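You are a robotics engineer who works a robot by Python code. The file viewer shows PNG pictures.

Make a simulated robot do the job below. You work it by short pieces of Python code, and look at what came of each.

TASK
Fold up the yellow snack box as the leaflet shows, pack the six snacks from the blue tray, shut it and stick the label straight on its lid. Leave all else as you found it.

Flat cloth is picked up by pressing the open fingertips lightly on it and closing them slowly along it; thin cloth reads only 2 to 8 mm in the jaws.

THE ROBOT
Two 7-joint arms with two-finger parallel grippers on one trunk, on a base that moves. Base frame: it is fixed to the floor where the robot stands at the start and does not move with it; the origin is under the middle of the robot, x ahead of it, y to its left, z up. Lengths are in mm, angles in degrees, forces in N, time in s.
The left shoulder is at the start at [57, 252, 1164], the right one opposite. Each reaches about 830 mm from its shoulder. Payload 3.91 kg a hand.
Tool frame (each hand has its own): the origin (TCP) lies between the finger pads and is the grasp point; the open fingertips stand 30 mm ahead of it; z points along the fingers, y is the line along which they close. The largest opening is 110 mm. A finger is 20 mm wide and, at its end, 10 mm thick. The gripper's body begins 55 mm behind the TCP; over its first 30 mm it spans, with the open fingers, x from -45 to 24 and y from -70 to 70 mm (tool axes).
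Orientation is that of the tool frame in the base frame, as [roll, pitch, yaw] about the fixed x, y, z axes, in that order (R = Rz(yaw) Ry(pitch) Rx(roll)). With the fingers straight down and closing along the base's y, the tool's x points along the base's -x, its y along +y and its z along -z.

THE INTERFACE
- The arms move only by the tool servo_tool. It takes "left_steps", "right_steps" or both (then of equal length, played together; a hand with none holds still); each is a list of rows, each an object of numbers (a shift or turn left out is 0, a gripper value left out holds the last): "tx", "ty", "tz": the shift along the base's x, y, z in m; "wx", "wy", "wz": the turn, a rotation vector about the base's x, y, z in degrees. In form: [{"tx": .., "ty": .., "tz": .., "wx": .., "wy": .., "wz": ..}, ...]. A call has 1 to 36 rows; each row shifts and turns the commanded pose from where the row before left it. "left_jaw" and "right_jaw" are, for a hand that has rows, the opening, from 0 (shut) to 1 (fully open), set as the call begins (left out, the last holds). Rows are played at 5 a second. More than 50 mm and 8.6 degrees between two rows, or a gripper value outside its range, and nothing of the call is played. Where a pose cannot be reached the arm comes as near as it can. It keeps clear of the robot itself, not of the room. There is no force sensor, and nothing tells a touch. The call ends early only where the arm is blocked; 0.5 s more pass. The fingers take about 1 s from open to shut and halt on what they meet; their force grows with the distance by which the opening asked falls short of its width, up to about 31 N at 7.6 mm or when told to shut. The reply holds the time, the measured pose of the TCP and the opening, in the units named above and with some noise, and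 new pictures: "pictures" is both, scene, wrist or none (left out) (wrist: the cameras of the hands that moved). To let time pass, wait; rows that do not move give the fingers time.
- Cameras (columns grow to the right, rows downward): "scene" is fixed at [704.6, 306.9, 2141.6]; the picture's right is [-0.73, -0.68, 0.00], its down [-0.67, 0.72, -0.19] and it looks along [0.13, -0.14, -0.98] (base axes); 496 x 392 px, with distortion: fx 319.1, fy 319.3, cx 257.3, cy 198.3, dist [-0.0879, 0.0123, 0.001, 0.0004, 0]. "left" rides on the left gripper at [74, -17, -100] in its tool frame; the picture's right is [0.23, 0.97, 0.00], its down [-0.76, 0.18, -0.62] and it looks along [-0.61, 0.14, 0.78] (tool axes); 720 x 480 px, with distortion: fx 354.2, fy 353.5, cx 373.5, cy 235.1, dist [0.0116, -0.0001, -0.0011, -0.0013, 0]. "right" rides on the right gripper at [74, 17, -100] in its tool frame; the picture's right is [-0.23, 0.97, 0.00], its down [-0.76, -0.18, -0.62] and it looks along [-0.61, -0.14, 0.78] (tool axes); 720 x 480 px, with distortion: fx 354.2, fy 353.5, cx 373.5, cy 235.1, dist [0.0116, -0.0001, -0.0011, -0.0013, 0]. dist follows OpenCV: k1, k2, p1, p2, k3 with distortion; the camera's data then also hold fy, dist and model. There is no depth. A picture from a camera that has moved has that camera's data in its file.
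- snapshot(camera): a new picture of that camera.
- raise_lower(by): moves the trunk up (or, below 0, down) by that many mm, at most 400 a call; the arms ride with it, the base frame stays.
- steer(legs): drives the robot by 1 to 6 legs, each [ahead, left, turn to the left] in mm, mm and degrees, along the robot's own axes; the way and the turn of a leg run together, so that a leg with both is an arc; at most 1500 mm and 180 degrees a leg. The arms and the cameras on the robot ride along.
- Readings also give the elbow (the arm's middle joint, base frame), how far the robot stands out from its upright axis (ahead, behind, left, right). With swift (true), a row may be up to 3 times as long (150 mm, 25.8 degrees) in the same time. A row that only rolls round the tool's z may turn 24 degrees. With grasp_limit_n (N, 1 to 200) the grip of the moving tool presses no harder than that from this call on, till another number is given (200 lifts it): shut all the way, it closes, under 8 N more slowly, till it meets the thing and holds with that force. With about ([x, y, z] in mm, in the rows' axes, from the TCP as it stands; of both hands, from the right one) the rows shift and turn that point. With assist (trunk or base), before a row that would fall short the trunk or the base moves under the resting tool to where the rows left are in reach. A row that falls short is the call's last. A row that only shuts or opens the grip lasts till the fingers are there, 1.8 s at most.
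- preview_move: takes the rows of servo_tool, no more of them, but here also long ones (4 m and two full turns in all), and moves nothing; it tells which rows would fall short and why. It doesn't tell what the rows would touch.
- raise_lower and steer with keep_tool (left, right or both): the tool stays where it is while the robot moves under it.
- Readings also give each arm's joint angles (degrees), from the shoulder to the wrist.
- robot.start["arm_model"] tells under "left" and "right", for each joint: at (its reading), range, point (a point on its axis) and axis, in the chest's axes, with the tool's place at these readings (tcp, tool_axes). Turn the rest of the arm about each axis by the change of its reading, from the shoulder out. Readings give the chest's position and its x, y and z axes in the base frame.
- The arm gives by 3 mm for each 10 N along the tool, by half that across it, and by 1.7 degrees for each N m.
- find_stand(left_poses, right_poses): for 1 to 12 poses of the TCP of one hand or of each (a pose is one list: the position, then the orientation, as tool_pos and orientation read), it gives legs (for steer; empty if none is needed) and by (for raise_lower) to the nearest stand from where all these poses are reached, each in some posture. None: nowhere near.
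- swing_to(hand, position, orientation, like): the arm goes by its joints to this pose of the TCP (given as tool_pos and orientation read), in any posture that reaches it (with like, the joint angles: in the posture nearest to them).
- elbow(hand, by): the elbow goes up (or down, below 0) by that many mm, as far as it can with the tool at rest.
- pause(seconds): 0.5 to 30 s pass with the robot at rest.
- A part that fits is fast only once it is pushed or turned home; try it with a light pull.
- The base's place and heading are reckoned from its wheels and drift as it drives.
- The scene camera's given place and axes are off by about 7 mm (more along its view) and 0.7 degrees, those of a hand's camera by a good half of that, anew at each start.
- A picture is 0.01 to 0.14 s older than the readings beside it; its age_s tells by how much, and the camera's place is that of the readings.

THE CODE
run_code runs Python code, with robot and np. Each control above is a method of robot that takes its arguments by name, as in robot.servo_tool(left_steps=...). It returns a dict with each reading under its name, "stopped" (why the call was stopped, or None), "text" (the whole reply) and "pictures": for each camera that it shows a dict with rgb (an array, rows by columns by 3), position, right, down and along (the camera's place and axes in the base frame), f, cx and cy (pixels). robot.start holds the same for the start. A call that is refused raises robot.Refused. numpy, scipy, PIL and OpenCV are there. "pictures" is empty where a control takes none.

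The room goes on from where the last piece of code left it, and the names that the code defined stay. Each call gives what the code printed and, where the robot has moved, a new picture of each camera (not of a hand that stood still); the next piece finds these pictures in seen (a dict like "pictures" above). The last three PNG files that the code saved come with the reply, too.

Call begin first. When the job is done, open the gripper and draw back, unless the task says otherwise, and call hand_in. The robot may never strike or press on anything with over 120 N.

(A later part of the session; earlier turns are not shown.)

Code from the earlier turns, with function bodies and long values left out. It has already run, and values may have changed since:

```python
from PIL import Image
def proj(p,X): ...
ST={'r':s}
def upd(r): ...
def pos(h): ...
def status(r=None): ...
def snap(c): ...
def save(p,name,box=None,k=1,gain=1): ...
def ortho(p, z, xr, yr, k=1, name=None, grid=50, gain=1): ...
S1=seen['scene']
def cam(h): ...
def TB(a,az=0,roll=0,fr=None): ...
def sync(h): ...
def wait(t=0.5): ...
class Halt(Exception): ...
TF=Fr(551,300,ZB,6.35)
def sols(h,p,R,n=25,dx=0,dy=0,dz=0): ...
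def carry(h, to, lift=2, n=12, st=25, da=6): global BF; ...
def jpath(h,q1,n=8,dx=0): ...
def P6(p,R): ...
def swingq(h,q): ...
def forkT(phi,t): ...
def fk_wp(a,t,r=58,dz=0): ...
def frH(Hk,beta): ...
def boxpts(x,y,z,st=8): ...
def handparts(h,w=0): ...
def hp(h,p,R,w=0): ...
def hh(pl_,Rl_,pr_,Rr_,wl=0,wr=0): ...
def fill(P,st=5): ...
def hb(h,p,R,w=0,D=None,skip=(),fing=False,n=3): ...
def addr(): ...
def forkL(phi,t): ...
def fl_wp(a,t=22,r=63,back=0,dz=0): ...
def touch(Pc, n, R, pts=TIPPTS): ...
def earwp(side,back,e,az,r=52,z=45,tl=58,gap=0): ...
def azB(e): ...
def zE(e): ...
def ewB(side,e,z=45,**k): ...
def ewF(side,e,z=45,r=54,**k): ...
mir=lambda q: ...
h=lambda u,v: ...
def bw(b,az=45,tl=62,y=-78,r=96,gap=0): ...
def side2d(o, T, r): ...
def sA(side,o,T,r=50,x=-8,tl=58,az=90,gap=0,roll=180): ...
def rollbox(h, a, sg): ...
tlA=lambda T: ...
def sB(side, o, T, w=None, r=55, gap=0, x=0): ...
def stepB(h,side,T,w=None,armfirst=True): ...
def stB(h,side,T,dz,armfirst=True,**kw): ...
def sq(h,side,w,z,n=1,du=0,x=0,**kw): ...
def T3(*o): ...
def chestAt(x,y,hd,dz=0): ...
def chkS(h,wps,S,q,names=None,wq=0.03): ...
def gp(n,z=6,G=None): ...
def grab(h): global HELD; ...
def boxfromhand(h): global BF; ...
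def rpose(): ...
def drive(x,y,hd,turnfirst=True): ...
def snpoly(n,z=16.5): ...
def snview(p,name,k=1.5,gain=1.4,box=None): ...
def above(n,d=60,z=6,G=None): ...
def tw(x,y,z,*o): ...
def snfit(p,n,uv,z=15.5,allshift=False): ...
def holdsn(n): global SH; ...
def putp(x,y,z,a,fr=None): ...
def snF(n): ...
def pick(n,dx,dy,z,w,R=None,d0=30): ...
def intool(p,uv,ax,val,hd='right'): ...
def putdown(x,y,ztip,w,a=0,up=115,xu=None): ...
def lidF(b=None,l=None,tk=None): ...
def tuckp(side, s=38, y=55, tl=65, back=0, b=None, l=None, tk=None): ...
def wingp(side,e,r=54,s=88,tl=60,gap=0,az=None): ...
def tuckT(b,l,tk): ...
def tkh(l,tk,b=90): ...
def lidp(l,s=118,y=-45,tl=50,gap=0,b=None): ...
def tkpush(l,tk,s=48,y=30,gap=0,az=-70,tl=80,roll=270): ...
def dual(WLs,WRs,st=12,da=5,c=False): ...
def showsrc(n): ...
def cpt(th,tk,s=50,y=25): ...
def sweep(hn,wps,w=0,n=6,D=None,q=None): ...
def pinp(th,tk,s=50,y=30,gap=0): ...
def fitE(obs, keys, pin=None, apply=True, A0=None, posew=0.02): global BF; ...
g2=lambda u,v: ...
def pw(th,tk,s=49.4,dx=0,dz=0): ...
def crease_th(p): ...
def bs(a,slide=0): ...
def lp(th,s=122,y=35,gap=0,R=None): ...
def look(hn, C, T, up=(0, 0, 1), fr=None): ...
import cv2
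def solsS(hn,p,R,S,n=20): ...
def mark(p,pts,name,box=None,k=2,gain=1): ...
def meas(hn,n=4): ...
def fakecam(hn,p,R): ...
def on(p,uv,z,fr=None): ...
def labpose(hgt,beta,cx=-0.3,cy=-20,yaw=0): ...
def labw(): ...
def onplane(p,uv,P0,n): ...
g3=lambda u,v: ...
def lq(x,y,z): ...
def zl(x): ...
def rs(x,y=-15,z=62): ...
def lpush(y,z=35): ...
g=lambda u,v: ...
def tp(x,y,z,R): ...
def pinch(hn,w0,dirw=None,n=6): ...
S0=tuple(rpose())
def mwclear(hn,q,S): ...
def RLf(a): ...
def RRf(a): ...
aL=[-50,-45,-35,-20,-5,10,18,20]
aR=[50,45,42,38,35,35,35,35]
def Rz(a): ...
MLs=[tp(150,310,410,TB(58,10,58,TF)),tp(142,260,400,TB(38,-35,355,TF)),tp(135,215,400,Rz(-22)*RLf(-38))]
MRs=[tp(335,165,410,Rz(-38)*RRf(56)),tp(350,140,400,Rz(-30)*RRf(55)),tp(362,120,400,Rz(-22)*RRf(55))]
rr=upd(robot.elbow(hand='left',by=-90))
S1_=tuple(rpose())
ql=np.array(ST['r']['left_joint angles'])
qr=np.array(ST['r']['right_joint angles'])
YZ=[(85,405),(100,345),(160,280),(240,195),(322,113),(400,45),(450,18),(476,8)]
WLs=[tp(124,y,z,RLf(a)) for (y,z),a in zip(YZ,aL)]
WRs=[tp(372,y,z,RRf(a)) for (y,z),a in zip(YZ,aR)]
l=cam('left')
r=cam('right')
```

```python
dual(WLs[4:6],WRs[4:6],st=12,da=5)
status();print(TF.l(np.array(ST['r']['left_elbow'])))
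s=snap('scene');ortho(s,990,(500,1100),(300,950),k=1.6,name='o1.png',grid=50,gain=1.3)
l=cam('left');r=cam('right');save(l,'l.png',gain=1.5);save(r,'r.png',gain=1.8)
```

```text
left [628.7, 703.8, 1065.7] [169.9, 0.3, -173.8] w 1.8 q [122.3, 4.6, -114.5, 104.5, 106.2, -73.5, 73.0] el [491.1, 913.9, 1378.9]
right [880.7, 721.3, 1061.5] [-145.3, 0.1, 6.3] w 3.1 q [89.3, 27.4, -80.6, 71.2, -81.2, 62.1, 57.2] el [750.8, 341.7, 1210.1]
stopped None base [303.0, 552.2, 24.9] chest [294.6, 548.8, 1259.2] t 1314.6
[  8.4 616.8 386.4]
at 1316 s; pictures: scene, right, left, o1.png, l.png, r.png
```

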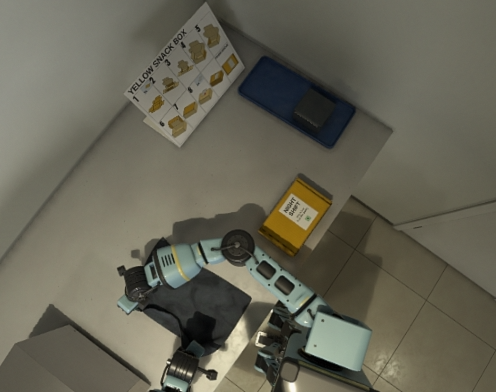

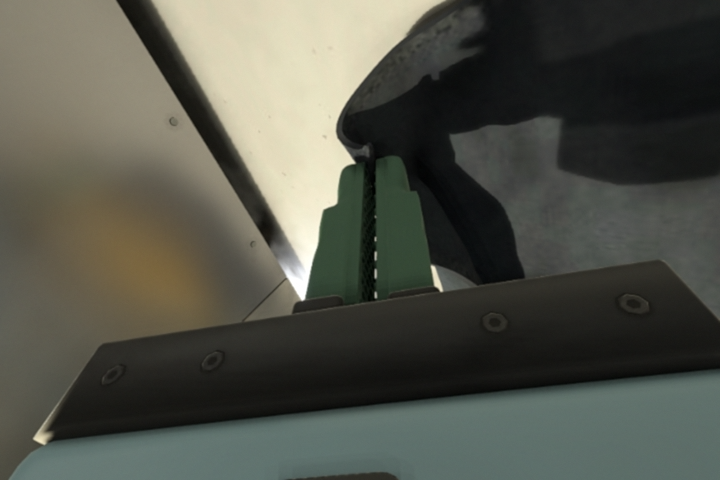

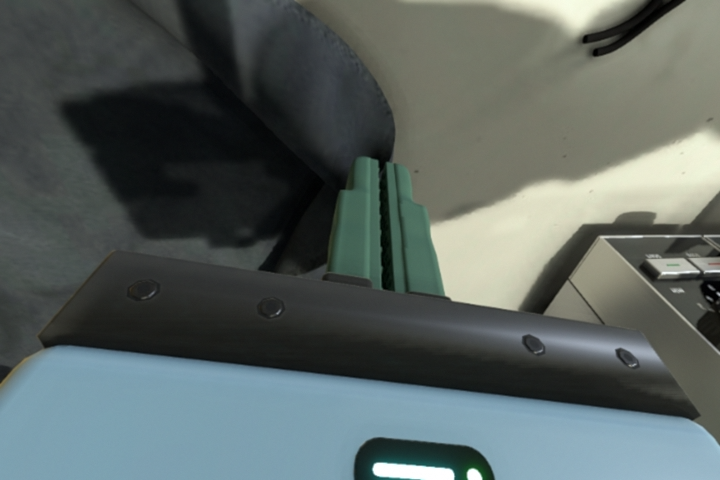

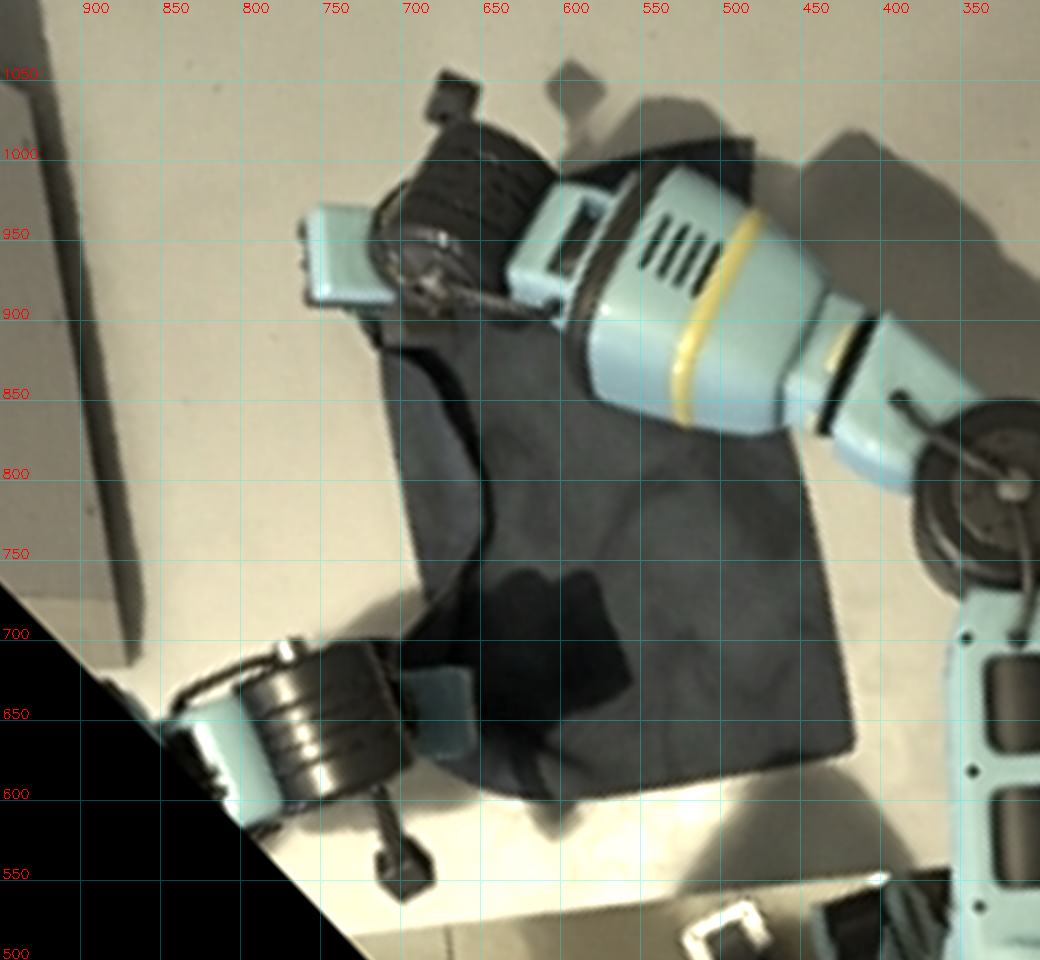

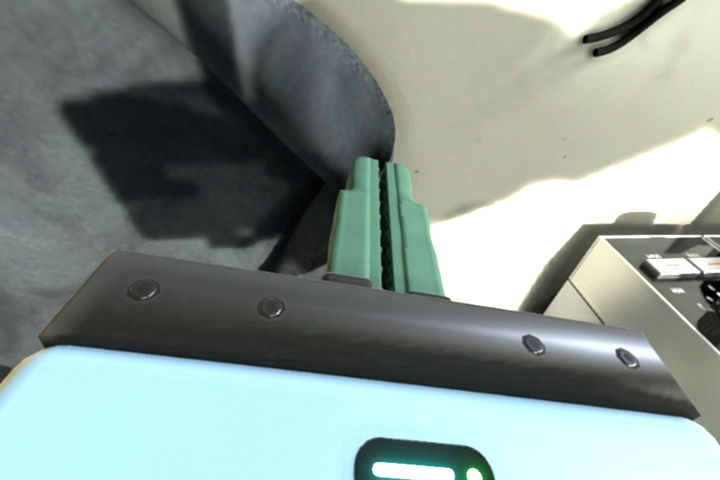

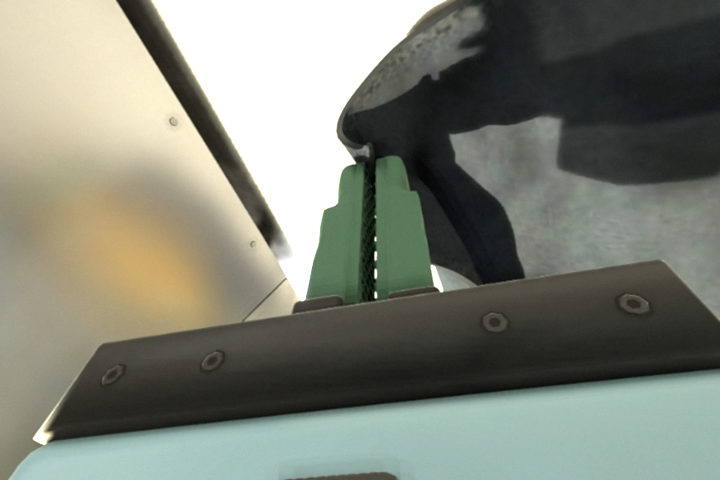

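```python
def samp(p,O,eu,ev,U=385,V=295,z=991):
    u,v=np.meshgrid(np.arange(U),np.arange(V));X=np.array(O)[None,:]+u.reshape(-1,1)*eu+v.reshape(-1,1)*ev
    uv=proj(p,np.c_[X,np.full(len(X),z)]).astype(np.float32)
    return cv2.remap(p['rgb'],uv[:,0].reshape(V,U),uv[:,1].reshape(V,U),cv2.INTER_CUBIC).astype(float).mean(2)
def unit(a): a=np.array(a,float);return a/np.linalg.norm(a)
eu=unit([915-875,480-820]);ev=np.array([eu[1],-eu[0]]);print(eu,ev)
T0=samp(S1,(878,820),eu,ev)
eu1=unit([1012-632,480-417]);ev1=np.array([-eu1[1],eu1[0]])
T1=samp(s,(632,417),eu1,ev1)
def show(T): return np.clip((T-45)*5,0,255).astype(np.uint8)
Image.fromarray(np.vstack([np.hstack([show(T0),show(T1)]),np.hstack([show(T0),show(T1)[:,::-1]])])).resize((1386,1062),Image.BICUBIC).save('t.png')
```

```text
[ 0.1 -1. ] [-1.  -0.1]
at 1316 s; pictures: t.png
```

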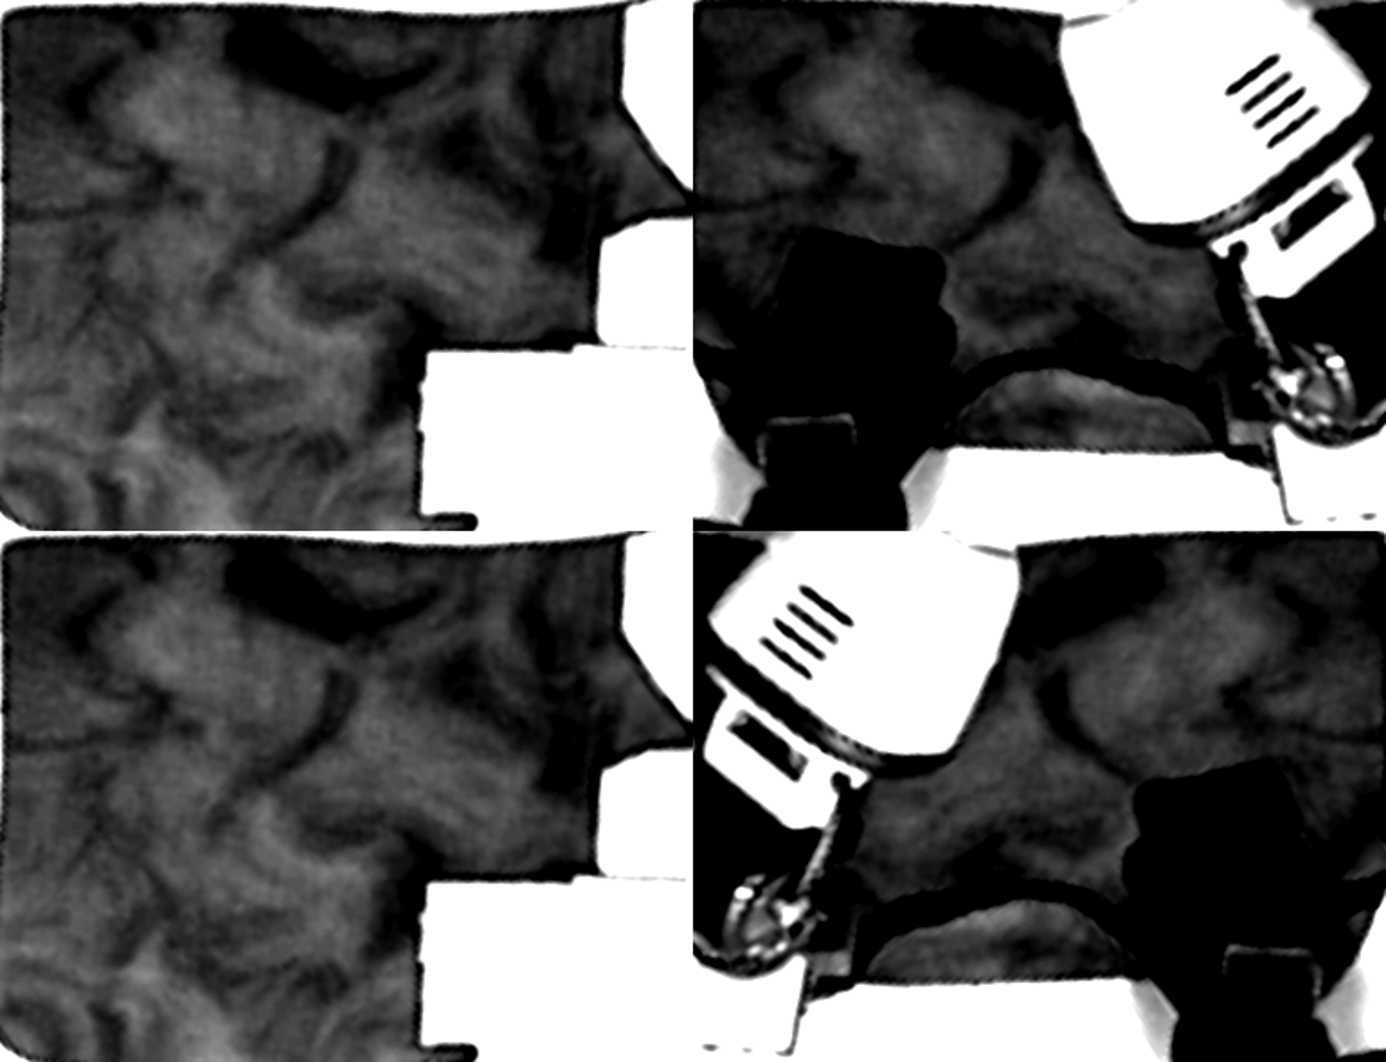

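```python
MLs=[tp(124,340,130,RLf(-5)),tp(130,280,260,RLf(-25)),tp(175,320,360,Rz(-35)*RLf(10)),tp(225,400,370,TB(48,25,90,TF)),tp(255,445,370,TB(55,15,90,TF))]
MRs=[tp(372,340,130,RRf(38)),tp(385,250,260,RRf(45)),tp(395,160,360,Rz(-35)*RRf(50)),tp(360,135,370,TB(50,27,270,TF)),tp(335,145,370,TB(52,15,270,TF))]
print([round(np.linalg.norm(a[0]+a[1].apply([0,0,30])-b[0]-b[1].apply([0,0,30]))) for a,b in zip(MLs,MRs)])
ql=np.array(ST['r']['left_joint angles']);qr=np.array(ST['r']['right_joint angles'])
for hn,Ws,q in (('left',MLs,ql),('right',MRs,qr)):
    for w in Ws:
        q=chkS(hn,[w],S1_,q,names=['mw %d'%mwclear(hn,q,S1_)])
    if hn=='left': qL=q
    else: qR=q
S2_=(-320,290,2)
XZ=[(420,330),(405,275),(350,205),(280,130),(210,65),(150,22),(112,8)]
aa=[55,52,48,42,35,30,28]
yl=[440,440,445,452,460,466,468]
LLs=[tp(x,y,z,TB(a,0,90,TF)) for (x,z),a,y in zip(XZ,aa,yl)];LRs=[tp(x,y-322,z,TB(a,0,270,TF)) for (x,z),a,y in zip(XZ,aa,yl)]
for hn,Ws,q in (('left',LLs,qL),('right',LRs,qR)):
    for w in Ws:
        q=chkS(hn,[w],S2_,q,names=['mw %d'%mwclear(hn,q,S2_)])
```

```text
[248, 257, 272, 297, 310]
mw 138 [115.   9. -94. 101. 108. -81.  71.] err 0.0 0.0 elbow [ -0. 642. 362.] gap 1324 ext 456
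mw 136 [116.   9. -76.  92. 117. -81.  70.] err 0.0 0.0 elbow [ -2. 638. 371.] gap 1320 ext 489
mw 161 [ 140.  -10.  -91.   57.  120. -108.   16.] err 0.2 0.1 elbow [-39. 510. 480.] gap 1192 ext 592
mw 282 [141.   7. -93.  92.  85. -92.   0.] err 0.0 0.0 elbow [-65. 604. 491.] gap 1286 ext 487
mw 256 [134.  17. -89. 100.  71. -85.  -9.] err 0.0 0.0 elbow [-65. 667. 455.] gap 1349 ext 457
mw 236 [ 95.  38. -78.  79. -74.  67.  56.] err 0.0 0.0 elbow [190. -40. 256.] gap 642 ext 534
mw 299 [106.  47. -76.  75. -60.  76.  49.] err 0.0 0.0 elbow [168. -96. 307.] gap 586 ext 543
mw 398 [116.  60. -72.  90. -78.  73.  88.] err 0.0 0.0 elbow [ 122. -165.  330.] gap 517 ext 494
mw 497 [122.  63. -74. 108. -98.  83. 128.] err 0.1 0.0 elbow [ 106. -178.  343.] gap 504 ext 424
mw 501 [ 126.   60.  -77.  116. -106.   90.  147.] err 0.1 0.0 elbow [ 111. -166.  359.] gap 516 ext 391
mw 268 [113.  12. -80.  50.  60. -65. -50.] err 0.1 0.0 elbow [ -7. 595. 354.] gap 1277 ext 605
mw 136 [107.  16. -78.  60.  55. -68. -46.] err 0.0 0.0 elbow [ -4. 618. 321.] gap 1300 ext 584
mw 101 [102.  25. -81.  80.  53. -72. -34.] err 0.0 0.0 elbow [-17. 669. 291.] gap 1351 ext 528
mw 79 [ 99.  33. -86.  98.  53. -75. -24.] err 0.0 0.0 elbow [-36. 709. 269.] gap 1391 ext 467
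mw 88 [ 95.  39. -90. 110.  54. -78. -17.] err 0.0 0.0 elbow [-54. 736. 251.] gap 1418 ext 417
mw 115 [ 92.  43. -93. 119.  54. -79. -11.] err 0.1 0.0 elbow [-68. 754. 236.] gap 1436 ext 376
mw 127 [ 92.  45. -95. 126.  53. -81.  -7.] err 0.1 0.0 elbow [-77. 763. 233.] gap 1445 ext 347
mw 597 [ 115.   23.  -85.   60. -118.   65.  134.] err 0.0 0.0 elbow [  1. -52. 360.] gap 630 ext 585
mw 477 [ 110.   26.  -85.   68. -121.   67.  138.] err 0.1 0.0 elbow [  1. -72. 333.] gap 610 ext 564
mw 469 [ 102.   33.  -80.   86. -127.   74.  147.] err 0.1 0.0 elbow [  -7. -109.  289.] gap 573 ext 508
mw 462 [  91.   38.  -76.  102. -131.   82.  154.] err 0.1 0.0 elbow [ -20. -132.  239.] gap 550 ext 450
mw 455 [  82.   40.  -74.  113. -132.   89.  160.] err 0.1 0.0 elbow [ -34. -143.  197.] gap 539 ext 404
mw 447 [  74.   41.  -72.  121. -134.   94.  165.] err 0.2 0.0 elbow [ -48. -148.  163.] gap 534 ext 366
mw 443 [  70.   41.  -71.  127. -135.   97.  168.] err 0.2 0.0 elbow [ -57. -150.  146.] gap 532 ext 339
at 1316 s; pictures: none, as the robot has not moved
```

```python
S2_=(-305,225,3)
aa=[52,47,40,30,22,20,20]
yl=[435,437,442,448,453,457,459]
LLs=[tp(x,y,z,TB(a,12,90,TF)) for (x,z),a,y in zip(XZ,aa,yl)];LRs=[tp(x,y-322,z,TB(a,8,270,TF)) for (x,z),a,y in zip(XZ,aa,yl)]
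for hn,Ws,q in (('left',LLs,qL),('right',LRs,qR)):
    for w in Ws:
        q=chkS(hn,[w],S2_,q);print('    mw',mwclear(hn,q,S2_))
```

```text
0 [115.  14. -83.  51.  59. -72. -43.] err 0.0 0.0 elbow [ -2. 544. 364.] gap 1226 ext 604
    mw 158
0 [110.  18. -82.  58.  58. -75. -40.] err 0.0 0.0 elbow [ -0. 565. 337.] gap 1247 ext 589
    mw 129
0 [108.  27. -86.  76.  62. -79. -30.] err 0.0 0.0 elbow [-15. 615. 318.] gap 1297 ext 541
    mw 105
0 [106.  34. -91.  91.  69. -81. -23.] err 0.0 0.0 elbow [-34. 654. 302.] gap 1336 ext 492
    mw 94
0 [102.  41. -94. 103.  71. -81. -17.] err 0.0 0.0 elbow [-53. 685. 280.] gap 1367 ext 445
    mw 107
0 [ 97.  46. -96. 115.  67. -81.  -9.] err 0.0 0.0 elbow [-74. 709. 259.] gap 1391 ext 394
    mw 135
0 [ 95.  50. -96. 123.  64. -82.  -4.] err 0.1 0.0 elbow [-89. 723. 250.] gap 1405 ext 357
    mw 148
0 [ 116.   20.  -85.   60. -112.   66.  129.] err 0.0 0.0 elbow [ 23. -97. 365.] gap 585 ext 584
    mw 492
0 [ 112.   22.  -86.   66. -112.   68.  133.] err 0.1 0.0 elbow [  26. -109.  346.] gap 573 ext 569
    mw 481
0 [ 108.   28.  -86.   81. -113.   74.  141.] err 0.1 0.0 elbow [  23. -139.  318.] gap 543 ext 525
    mw 473
0 [ 103.   31.  -88.   94. -111.   79.  149.] err 0.1 0.0 elbow [  19. -157.  292.] gap 525 ext 482
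    mw 465
0 [  98.   33.  -89.  104. -110.   82.  157.] err 0.1 0.0 elbow [  16. -168.  263.] gap 514 ext 441
    mw 459
0 [  89.   35.  -85.  115. -117.   87.  165.] err 0.1 0.0 elbow [   8. -177.  219.] gap 505 ext 395
    mw 455
0 [  82.   35.  -82.  122. -121.   92.  169.] err 0.2 0.0 elbow [   1. -179.  190.] gap 503 ext 363
    mw 457
at 1316 s; pictures: none, as the robot has not moved
```

```python
MLs=[tp(126,350,130,RLf(5)),tp(140,325,250,Rz(-20)*RLf(25)),tp(185,345,340,Rz(-45)*RLf(45)),tp(225,400,365,TB(52,25,90,TF)),tp(255,440,365,TB(55,15,90,TF))]
MRs=[tp(374,345,130,RRf(38)),tp(385,255,250,Rz(-15)*RRf(45)),tp(395,165,340,Rz(-40)*RRf(50)),tp(360,135,365,TB(50,27,270,TF)),tp(335,140,365,TB(52,17,270,TF))]
print([round(np.linalg.norm(a[0]+a[1].apply([0,0,30])-b[0]-b[1].apply([0,0,30]))) for a,b in zip(MLs,MRs)])
chkS('left',MLs,S1_,ql)
dual(MLs[:3],MRs[:3],st=16,da=5)
status()
s=snap('scene');save(s,'s.png',box=(40,180,300,392),k=4,gain=1.6)
```

```text
[248, 255, 277, 297, 310]
0 [120.   4. -98.  97. 109. -86.  72.] err 0.0 0.0 elbow [  3. 612. 383.] gap 1294 ext 468
1 [ 138.  -10.  -98.   82.  114. -102.   47.] err 0.1 0.0 elbow [-29. 514. 467.] gap 1196 ext 524
2 [ 147.   -9.  -97.   83.   98. -101.   20.] err 0.1 0.0 elbow [-63. 511. 505.] gap 1193 ext 520
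3 [141.   7. -93.  96.  81. -92.   4.] err 0.0 0.0 elbow [-65. 605. 491.] gap 1287 ext 473
4 [133.  16. -90. 100.  71. -85.  -8.] err 0.0 0.0 elbow [-62. 664. 454.] gap 1346 ext 456
left [683.1, 646.3, 1351.6] [135.0, 0.0, 141.6] w 1.8 q [144.5, -8.5, -94.6, 83.8, 95.9, -103.8, 21.7] el [443.4, 807.7, 1489.9]
right [911.2, 487.7, 1353.3] [-129.6, 0.0, -33.1] w 3.1 q [112.6, 62.0, -70.6, 96.9, -83.9, 70.9, 96.7] el [689.2, 145.2, 1309.7]
stopped None base [303.0, 552.2, 24.9] chest [293.3, 547.6, 1259.5] t 1321.7
at 1322 s; pictures: scene, right, left, s.png
```

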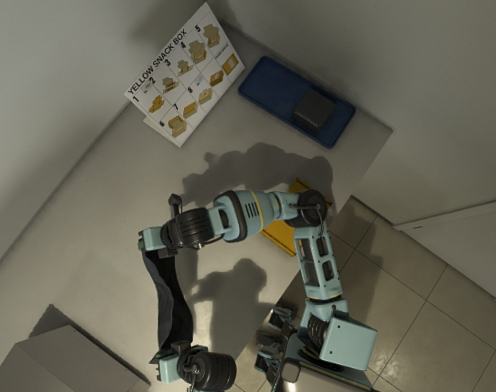

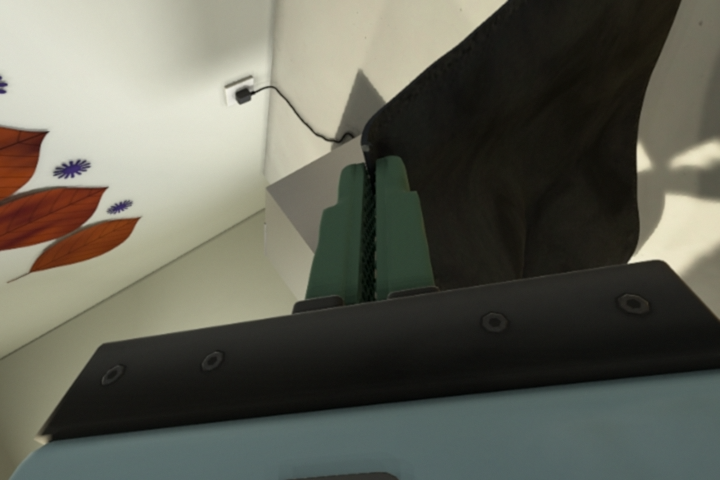

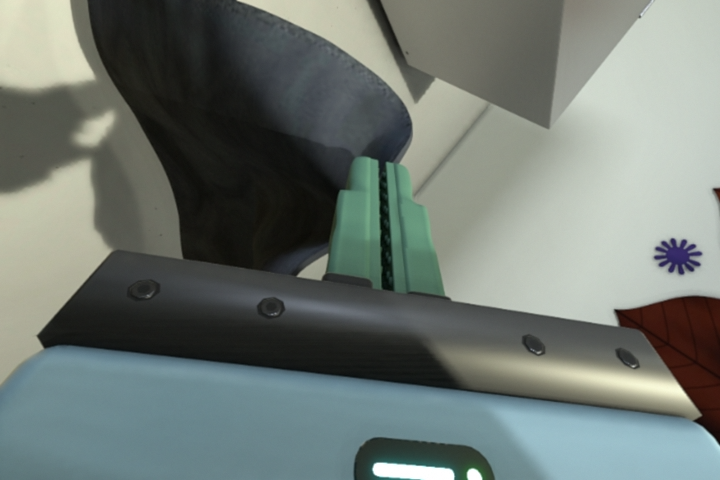

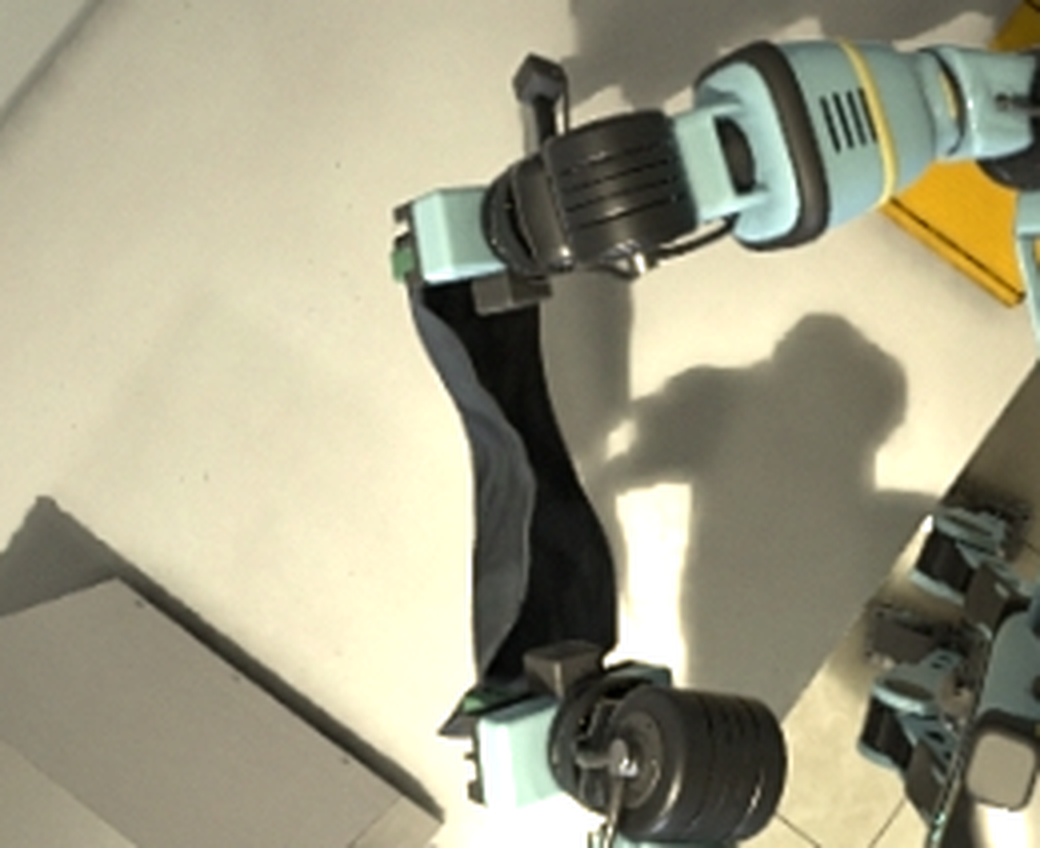

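```python
dual(MLs[3:],MRs[3:],st=14,da=5)
status()
s=snap('scene');save(s,'s.png',box=(40,180,300,392),k=4,gain=1.6)
```

```text
left [733.1, 757.4, 1376.9] [125.2, -0.1, 111.2] w 1.8 q [139.5, 16.3, -96.3, 101.0, 75.7, -80.1, -5.8] el [402.3, 944.8, 1469.7]
right [847.0, 465.9, 1376.0] [-128.2, 0.0, -66.9] w 3.2 q [121.9, 61.6, -72.9, 117.2, -105.6, 90.1, 144.7] el [678.8, 141.6, 1341.3]
stopped None base [303.0, 552.2, 24.9] chest [292.8, 547.1, 1260.0] t 1324.9
at 1326 s; pictures: scene, right, left, s.png
```

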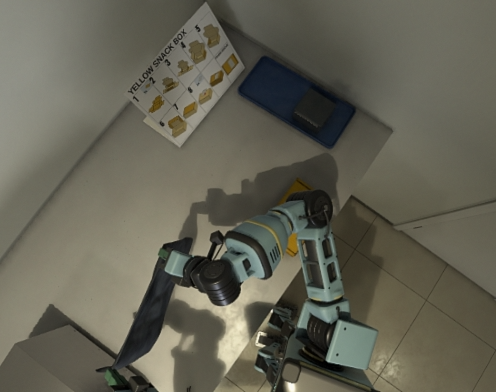

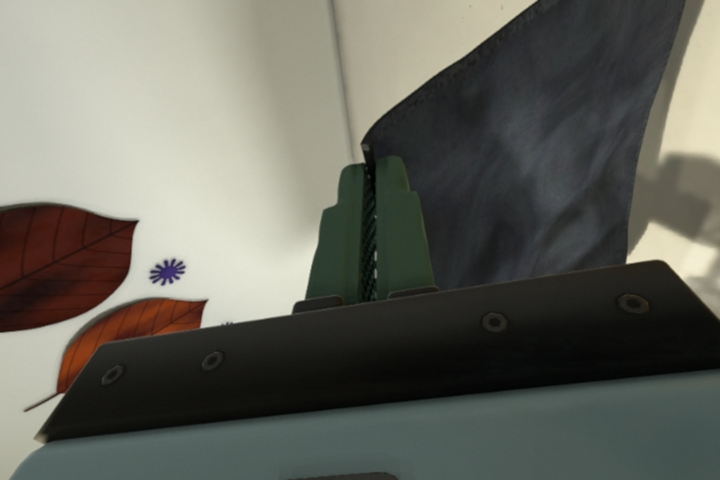

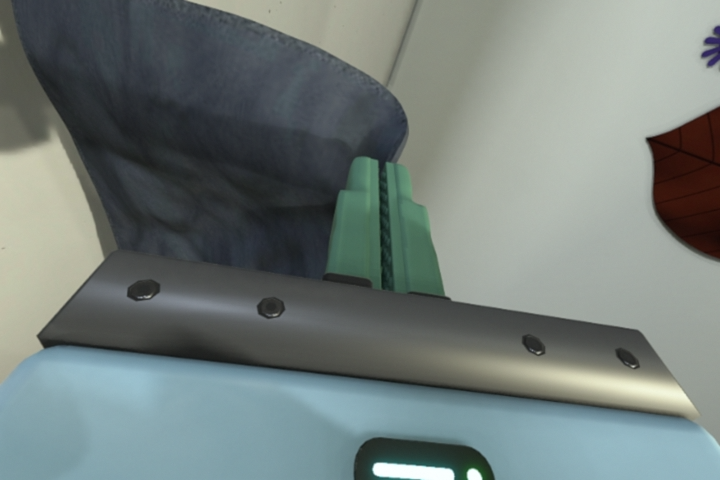

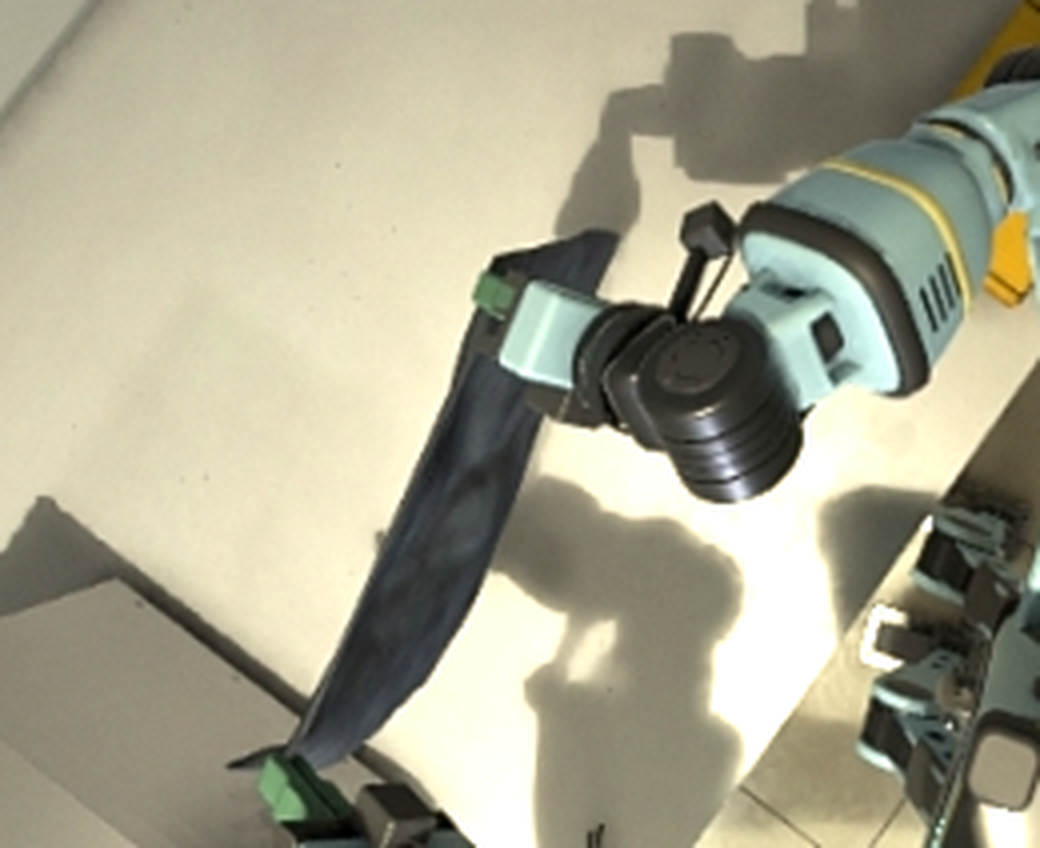

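```python
dual([tp(262,455,405,TB(58,15,90,TF))],[tp(338,158,405,TB(55,17,270,TF))],st=14,da=5)
drive(-305,225,3)
status();S2_=tuple(rpose())
print(TF.l(pos('left')),TF.l(pos('right')))
ql=np.array(ST['r']['left_joint angles']);qr=np.array(ST['r']['right_joint angles'])
XZ=[(410,325),(398,275),(348,205),(280,130),(210,65),(150,22),(112,8)]
yl=[432,435,440,445,450,454,456]
azR=[8,8,10,12,15,18,20]
LLs=[tp(x,y,z,TB(a,10,90,TF)) for (x,z),a,y in zip(XZ,aa,yl)];LRs=[tp(x,y-307,z,TB(a,az,270,TF)) for (x,z),a,y,az in zip(XZ,aa,yl,azR)]
PL0=tp(270,420,385,TB(55,8,90,TF));PR0=tp(270,113,385,TB(55,6,270,TF))
for hn,Ws,q in (('left',[PL0]+LLs,ql),('right',[PR0]+LRs,qr)):
    for w in Ws:
        q=chkS(hn,[w],S2_,q);print('    mw',mwclear(hn,q,S2_))
```

```text
stopped None robot [-304.2  223.4    3.2] gap 417
left [699.6, 589.9, 1412.1] [122.0, -0.1, 96.2] w 1.8 q [141.1, 17.6, -95.0, 98.2, 74.9, -80.1, -9.7] el [412.2, 850.2, 1477.3]
right [732.7, 284.6, 1414.6] [-125.1, 0.1, -82.1] w 3.2 q [124.2, 56.5, -71.3, 112.8, -107.1, 91.7, 144.6] el [493.9, 16.8, 1355.9]
stopped None base [224.0, 488.4, 9.6] chest [212.1, 489.5, 1259.9] t 1331.4
[179.8 271.7 419.6] [178.9 -35.4 422.1]
0 [129.  32. -88.  94.  67. -84. -24.] err 0.0 0.0 elbow [-68. 642. 416.] gap 1324 ext 482
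    mw 230
0 [114.  17. -82.  57.  58. -73. -42.] err 0.0 0.0 elbow [ -6. 560. 359.] gap 1242 ext 592
    mw 151
0 [110.  19. -81.  62.  59. -75. -40.] err 0.0 0.0 elbow [ -4. 575. 336.] gap 1257 ext 581
    mw 128
0 [107.  27. -86.  77.  63. -78. -32.] err 0.0 0.0 elbow [-17. 618. 316.] gap 1300 ext 538
    mw 105
0 [105.  34. -91.  91.  69. -80. -25.] err 0.0 0.0 elbow [-35. 654. 300.] gap 1336 ext 492
    mw 94
0 [102.  41. -94. 103.  71. -80. -19.] err 0.0 0.0 elbow [-54. 684. 279.] gap 1366 ext 445
    mw 107
0 [ 97.  46. -95. 115.  67. -81. -11.] err 0.0 0.0 elbow [-76. 708. 257.] gap 1390 ext 393
    mw 135
0 [ 95.  50. -96. 123.  64. -82.  -7.] err 0.1 0.0 elbow [-90. 722. 248.] gap 1404 ext 357
    mw 150
0 [ 123.   33.  -79.   98. -114.   85.  151.] err 0.1 0.0 elbow [ -12. -172.  393.] gap 510 ext 466
    mw 502
0 [ 115.   21.  -84.   64. -114.   68.  133.] err 0.0 0.0 elbow [  26. -100.  363.] gap 582 ext 574
    mw 479
0 [ 112.   22.  -85.   68. -113.   69.  135.] err 0.1 0.0 elbow [  29. -107.  346.] gap 575 ext 564
    mw 469
0 [ 108.   27.  -86.   81. -113.   73.  141.] err 0.1 0.0 elbow [  27. -135.  318.] gap 547 ext 524
    mw 462
0 [ 103.   30.  -88.   93. -110.   77.  146.] err 0.1 0.0 elbow [  23. -154.  293.] gap 528 ext 483
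    mw 456
0 [  98.   33.  -89.  104. -109.   80.  151.] err 0.1 0.0 elbow [  19. -166.  265.] gap 516 ext 442
    mw 450
0 [  90.   35.  -87.  115. -115.   83.  156.] err 0.1 0.0 elbow [  11. -178.  226.] gap 504 ext 396
    mw 448
0 [  85.   36.  -85.  122. -119.   86.  159.] err 0.1 0.0 elbow [   4. -183.  201.] gap 499 ext 364
    mw 451
at 1332 s; pictures: scene, right, left
```

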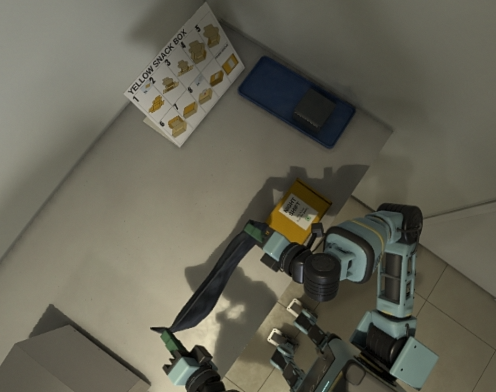

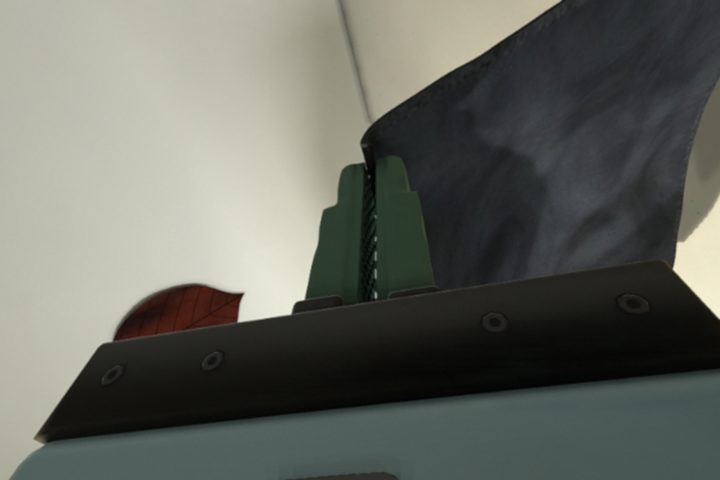

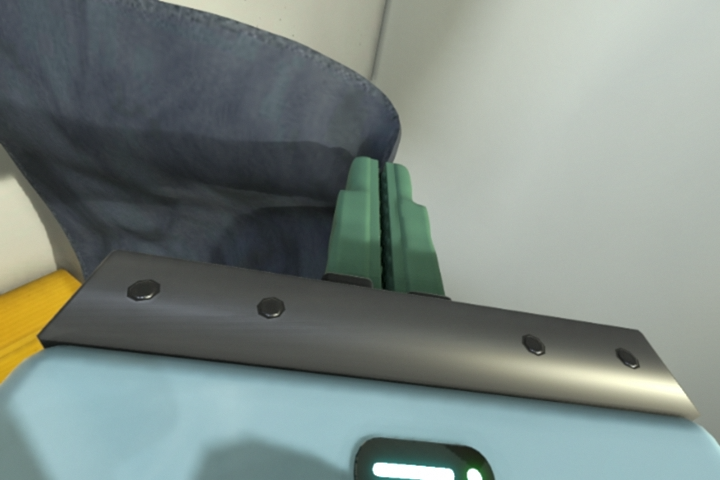

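```python
XZ=[(418,325),(388,280),(332,212),(268,138),(205,68),(155,26)]
yl=[435,438,442,446,449,450]
LLs=[tp(x,y,z,TB(a,10,90,TF)) for (x,z),a,y in zip(XZ,aa,yl)];LRs=[tp(x,y-307,z,TB(a,az,270,TF)) for (x,z),a,y,az in zip(XZ,aa,yl,azR)]
dual([PL0,LLs[0]],[PR0,LRs[0]],st=18,da=5);wait(1.5)
dual(LLs[1:4],LRs[1:4],st=12,da=5)
status();print(TF.l(np.array(ST['r']['left_elbow'])),mwclear('left',np.array(ST['r']['left_joint angles']),S2_))
s=snap('scene');ortho(s,990,(500,1100),(300,950),k=1.6,name='o1.png',grid=50,gain=1.3)
```

```text
left [753.7, 768.6, 1157.9] [150.4, -0.4, 106.4] w 1.8 q [118.0, 34.4, -106.6, 94.8, 77.9, -72.3, -20.2] el [436.0, 948.5, 1347.7]
right [786.7, 461.5, 1156.8] [-150.4, 0.2, -71.6] w 3.1 q [101.3, 31.6, -83.2, 97.1, -111.0, 81.5, 147.0] el [592.0, 147.7, 1278.7]
stopped None base [223.9, 488.2, 9.6] chest [211.2, 489.4, 1259.7] t 1347.3
[-42.6 657.2 355.2] 117
at 1348 s; pictures: scene, right, left, o1.png
```

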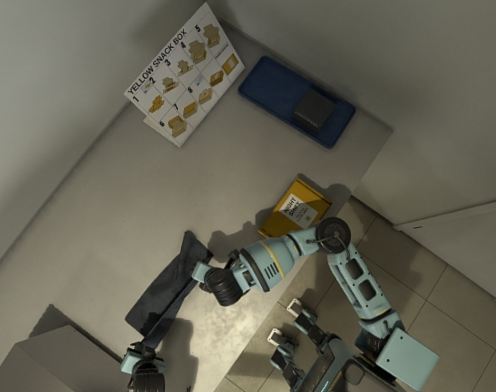

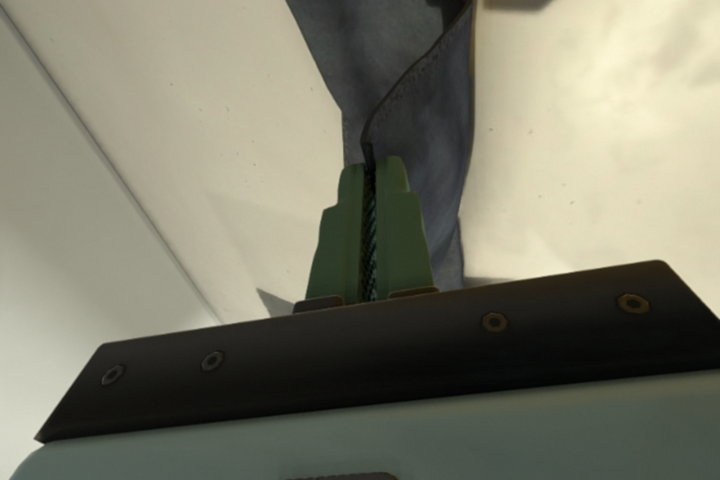

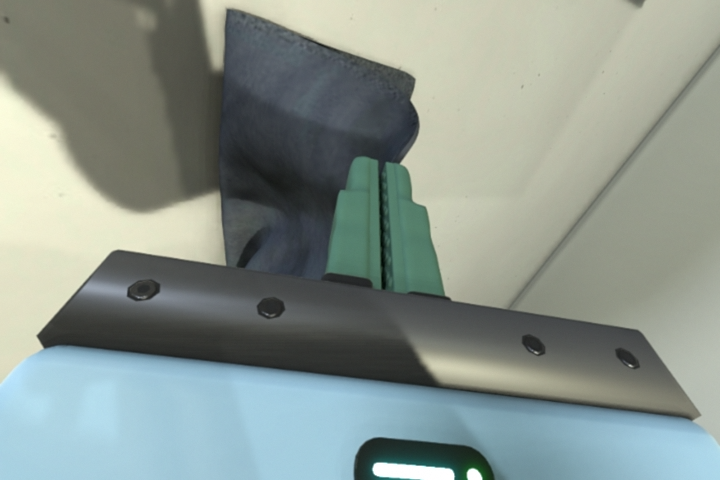

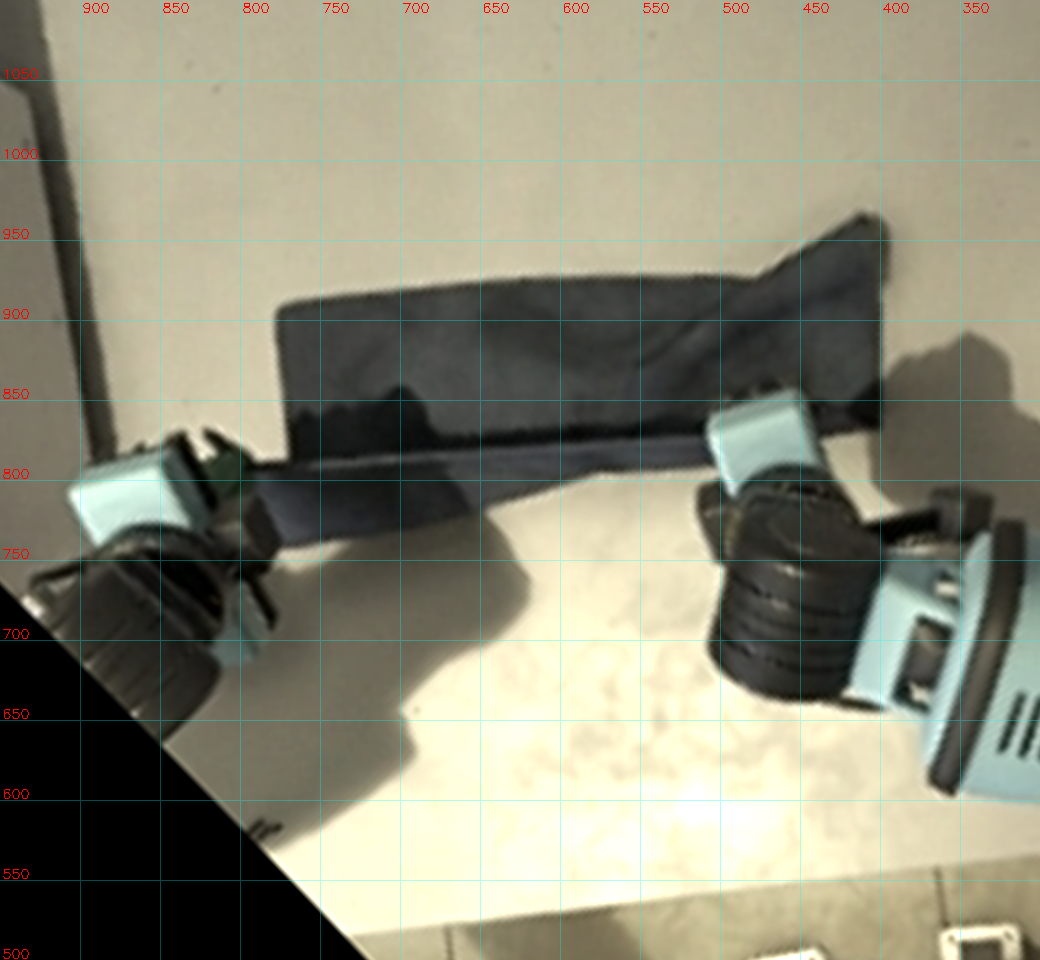

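```python
XZ=[(425,322),(398,282),(340,215),(272,140),(208,68),(155,26)]
yl=[470,473,476,478,478,478];aa2=[55,50,42,32,25,22]
LLs=[tp(x,y,z,TB(a,20,90,TF)) for (x,z),a,y in zip(XZ,aa2,yl)];LRs=[tp(x,y-307,z,TB(a,az,270,TF)) for (x,z),a,y,az in zip(XZ,aa2,yl,[12,12,12,14,16,18])]
UL=[tp(330,448,240,TB(42,14,90,TF)),tp(385,460,335,TB(54,20,90,TF))];UR=[tp(330,141,240,TB(42,12,270,TF)),tp(385,153,335,TB(54,12,270,TF))]
q=np.array(ST['r']['left_joint angles'])
for w in UL+LLs:
    q=chkS('left',[w],S2_,q);print('    mw',mwclear('left',q,S2_),'cam',TF.l(w[0]+w[1].apply([74,-17,-100])).round())
chkS('right',UR+LRs,S2_,np.array(ST['r']['right_joint angles']))
dual(UL+LLs[:1],UR+LRs[:1],st=16,da=5);wait(1.5)
l=cam('left');r=cam('right');save(l,'l.png',gain=1.5);save(r,'r.png',gain=1.8)
```

```text
0 [115.  29. -93.  82.  67. -79. -25.] err 0.0 0.0 elbow [-30. 626. 354.] gap 1308 ext 524
    mw 135 cam [215. 496. 325.]
0 [117.  20. -87.  64.  55. -79. -29.] err 0.0 0.0 elbow [-15. 579. 371.] gap 1261 ext 573
    mw 161 cam [251. 490. 398.]
0 [112.  15. -81.  52.  49. -75. -36.] err 0.0 0.0 elbow [ -0. 550. 350.] gap 1232 ext 603
    mw 142 cam [290. 500. 383.]
0 [110.  20. -83.  62.  53. -79. -32.] err 0.0 0.0 elbow [ -6. 581. 337.] gap 1263 ext 579
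    mw 126 cam [269. 505. 353.]
0 [110.  29. -89.  79.  60. -82. -23.] err 0.0 0.0 elbow [-25. 629. 327.] gap 1311 ext 531
    mw 109 cam [221. 511. 300.]
0 [108.  37. -93.  94.  67. -83. -15.] err 0.0 0.0 elbow [-45. 666. 312.] gap 1348 ext 482
    mw 97 cam [168. 519. 241.]
0 [103.  43. -96. 105.  68. -82.  -9.] err 0.0 0.0 elbow [-63. 694. 284.] gap 1376 ext 436
    mw 106 cam [117. 523. 179.]
0 [ 99.  47. -97. 115.  65. -83.  -3.] err 0.0 0.0 elbow [-80. 713. 263.] gap 1395 ext 394
    mw 121 cam [ 69. 525. 140.]
0 [ 110.   28.  -84.   86. -112.   75.  141.] err 0.1 0.0 elbow [  22. -141.  331.] gap 541 ext 511
1 [ 115.   22.  -82.   72. -116.   68.  135.] err 0.0 0.0 elbow [  24. -108.  362.] gap 574 ext 554
2 [ 114.   16.  -84.   60. -115.   62.  130.] err 0.0 0.0 elbow [ 32. -75. 357.] gap 607 ext 586
3 [ 112.   19.  -85.   68. -115.   66.  135.] err 0.1 0.0 elbow [ 33. -90. 345.] gap 592 ext 565
4 [ 108.   24.  -85.   82. -115.   73.  143.] err 0.1 0.0 elbow [  32. -117.  321.] gap 565 ext 522
5 [ 103.   27.  -87.   94. -112.   78.  148.] err 0.1 0.0 elbow [  30. -136.  295.] gap 546 ext 480
6 [  96.   30.  -87.  104. -113.   81.  153.] err 0.1 0.0 elbow [  26. -149.  256.] gap 533 ext 440
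7 [  89.   31.  -86.  113. -117.   84.  157.] err 0.1 0.0 elbow [  20. -158.  220.] gap 524 ext 403
at 1356 s; pictures: scene, right, left, l.png, r.png
```

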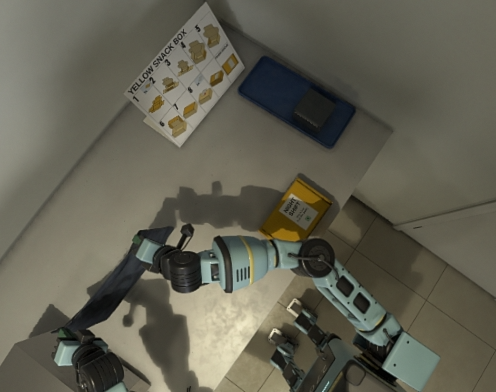

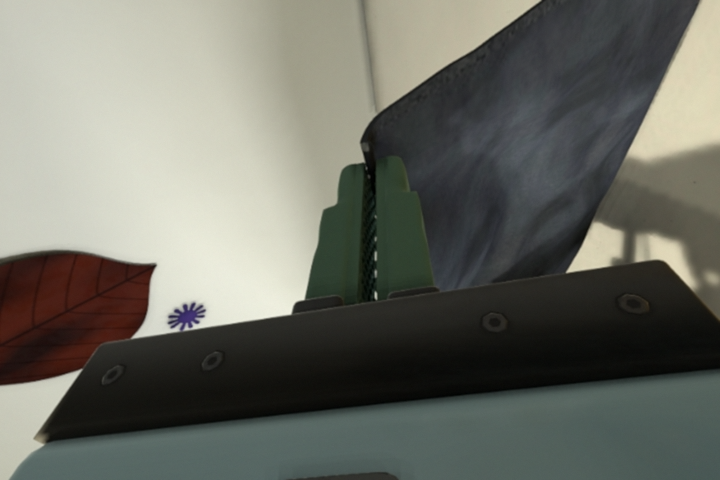

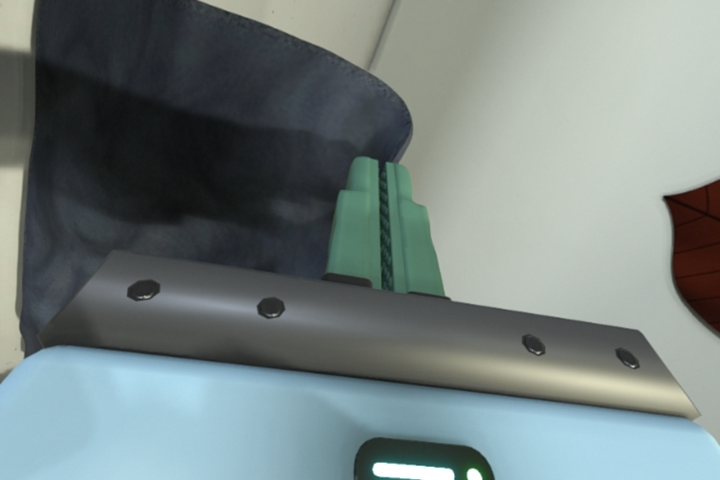

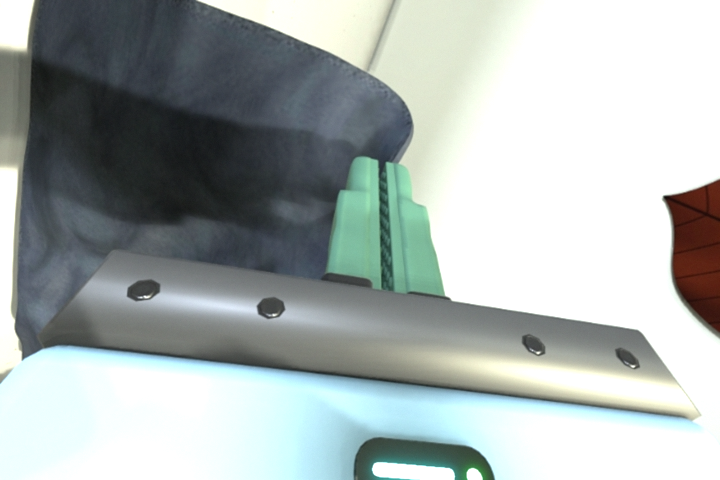

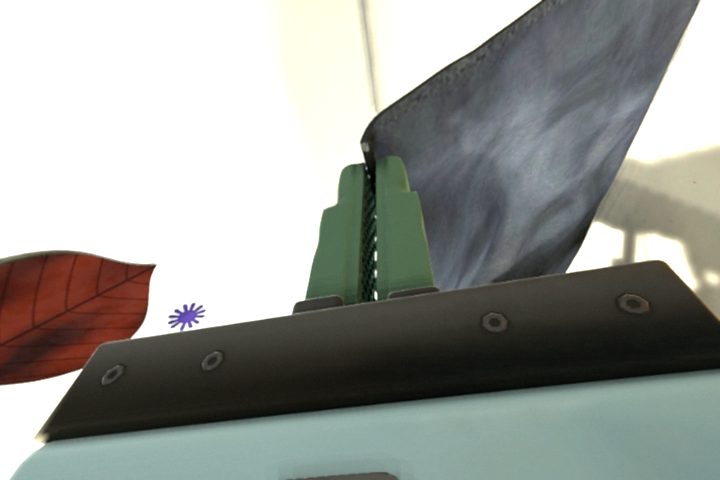

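```python
dual(LLs[1:4],LRs[1:4],st=12,da=5)
print(TF.l(np.array(ST['r']['left_elbow'])),mwclear('left',np.array(ST['r']['left_joint angles']),S2_))
dual(LLs[4:],LRs[4:],st=12,da=5)
status()
s=snap('scene');ortho(s,990,(500,1100),(300,950),k=1.6,name='o1.png',grid=50,gain=1.3)
```

```text
[-47.6 662.5 350.4] 111
left [642.4, 786.6, 1048.1] [158.1, -0.3, 116.4] w 1.8 q [111.6, 44.7, -112.4, 115.8, 70.5, -74.2, 2.0] el [402.2, 994.9, 1303.6]
right [676.3, 482.9, 1046.7] [-158.2, -0.2, -65.6] w 3.1 q [92.4, 31.7, -89.6, 113.9, -115.7, 81.5, 158.7] el [590.4, 146.4, 1228.0]
stopped None base [223.9, 488.2, 9.6] chest [212.1, 489.4, 1259.5] t 1364.3
at 1364 s; pictures: scene, right, left, o1.png
```

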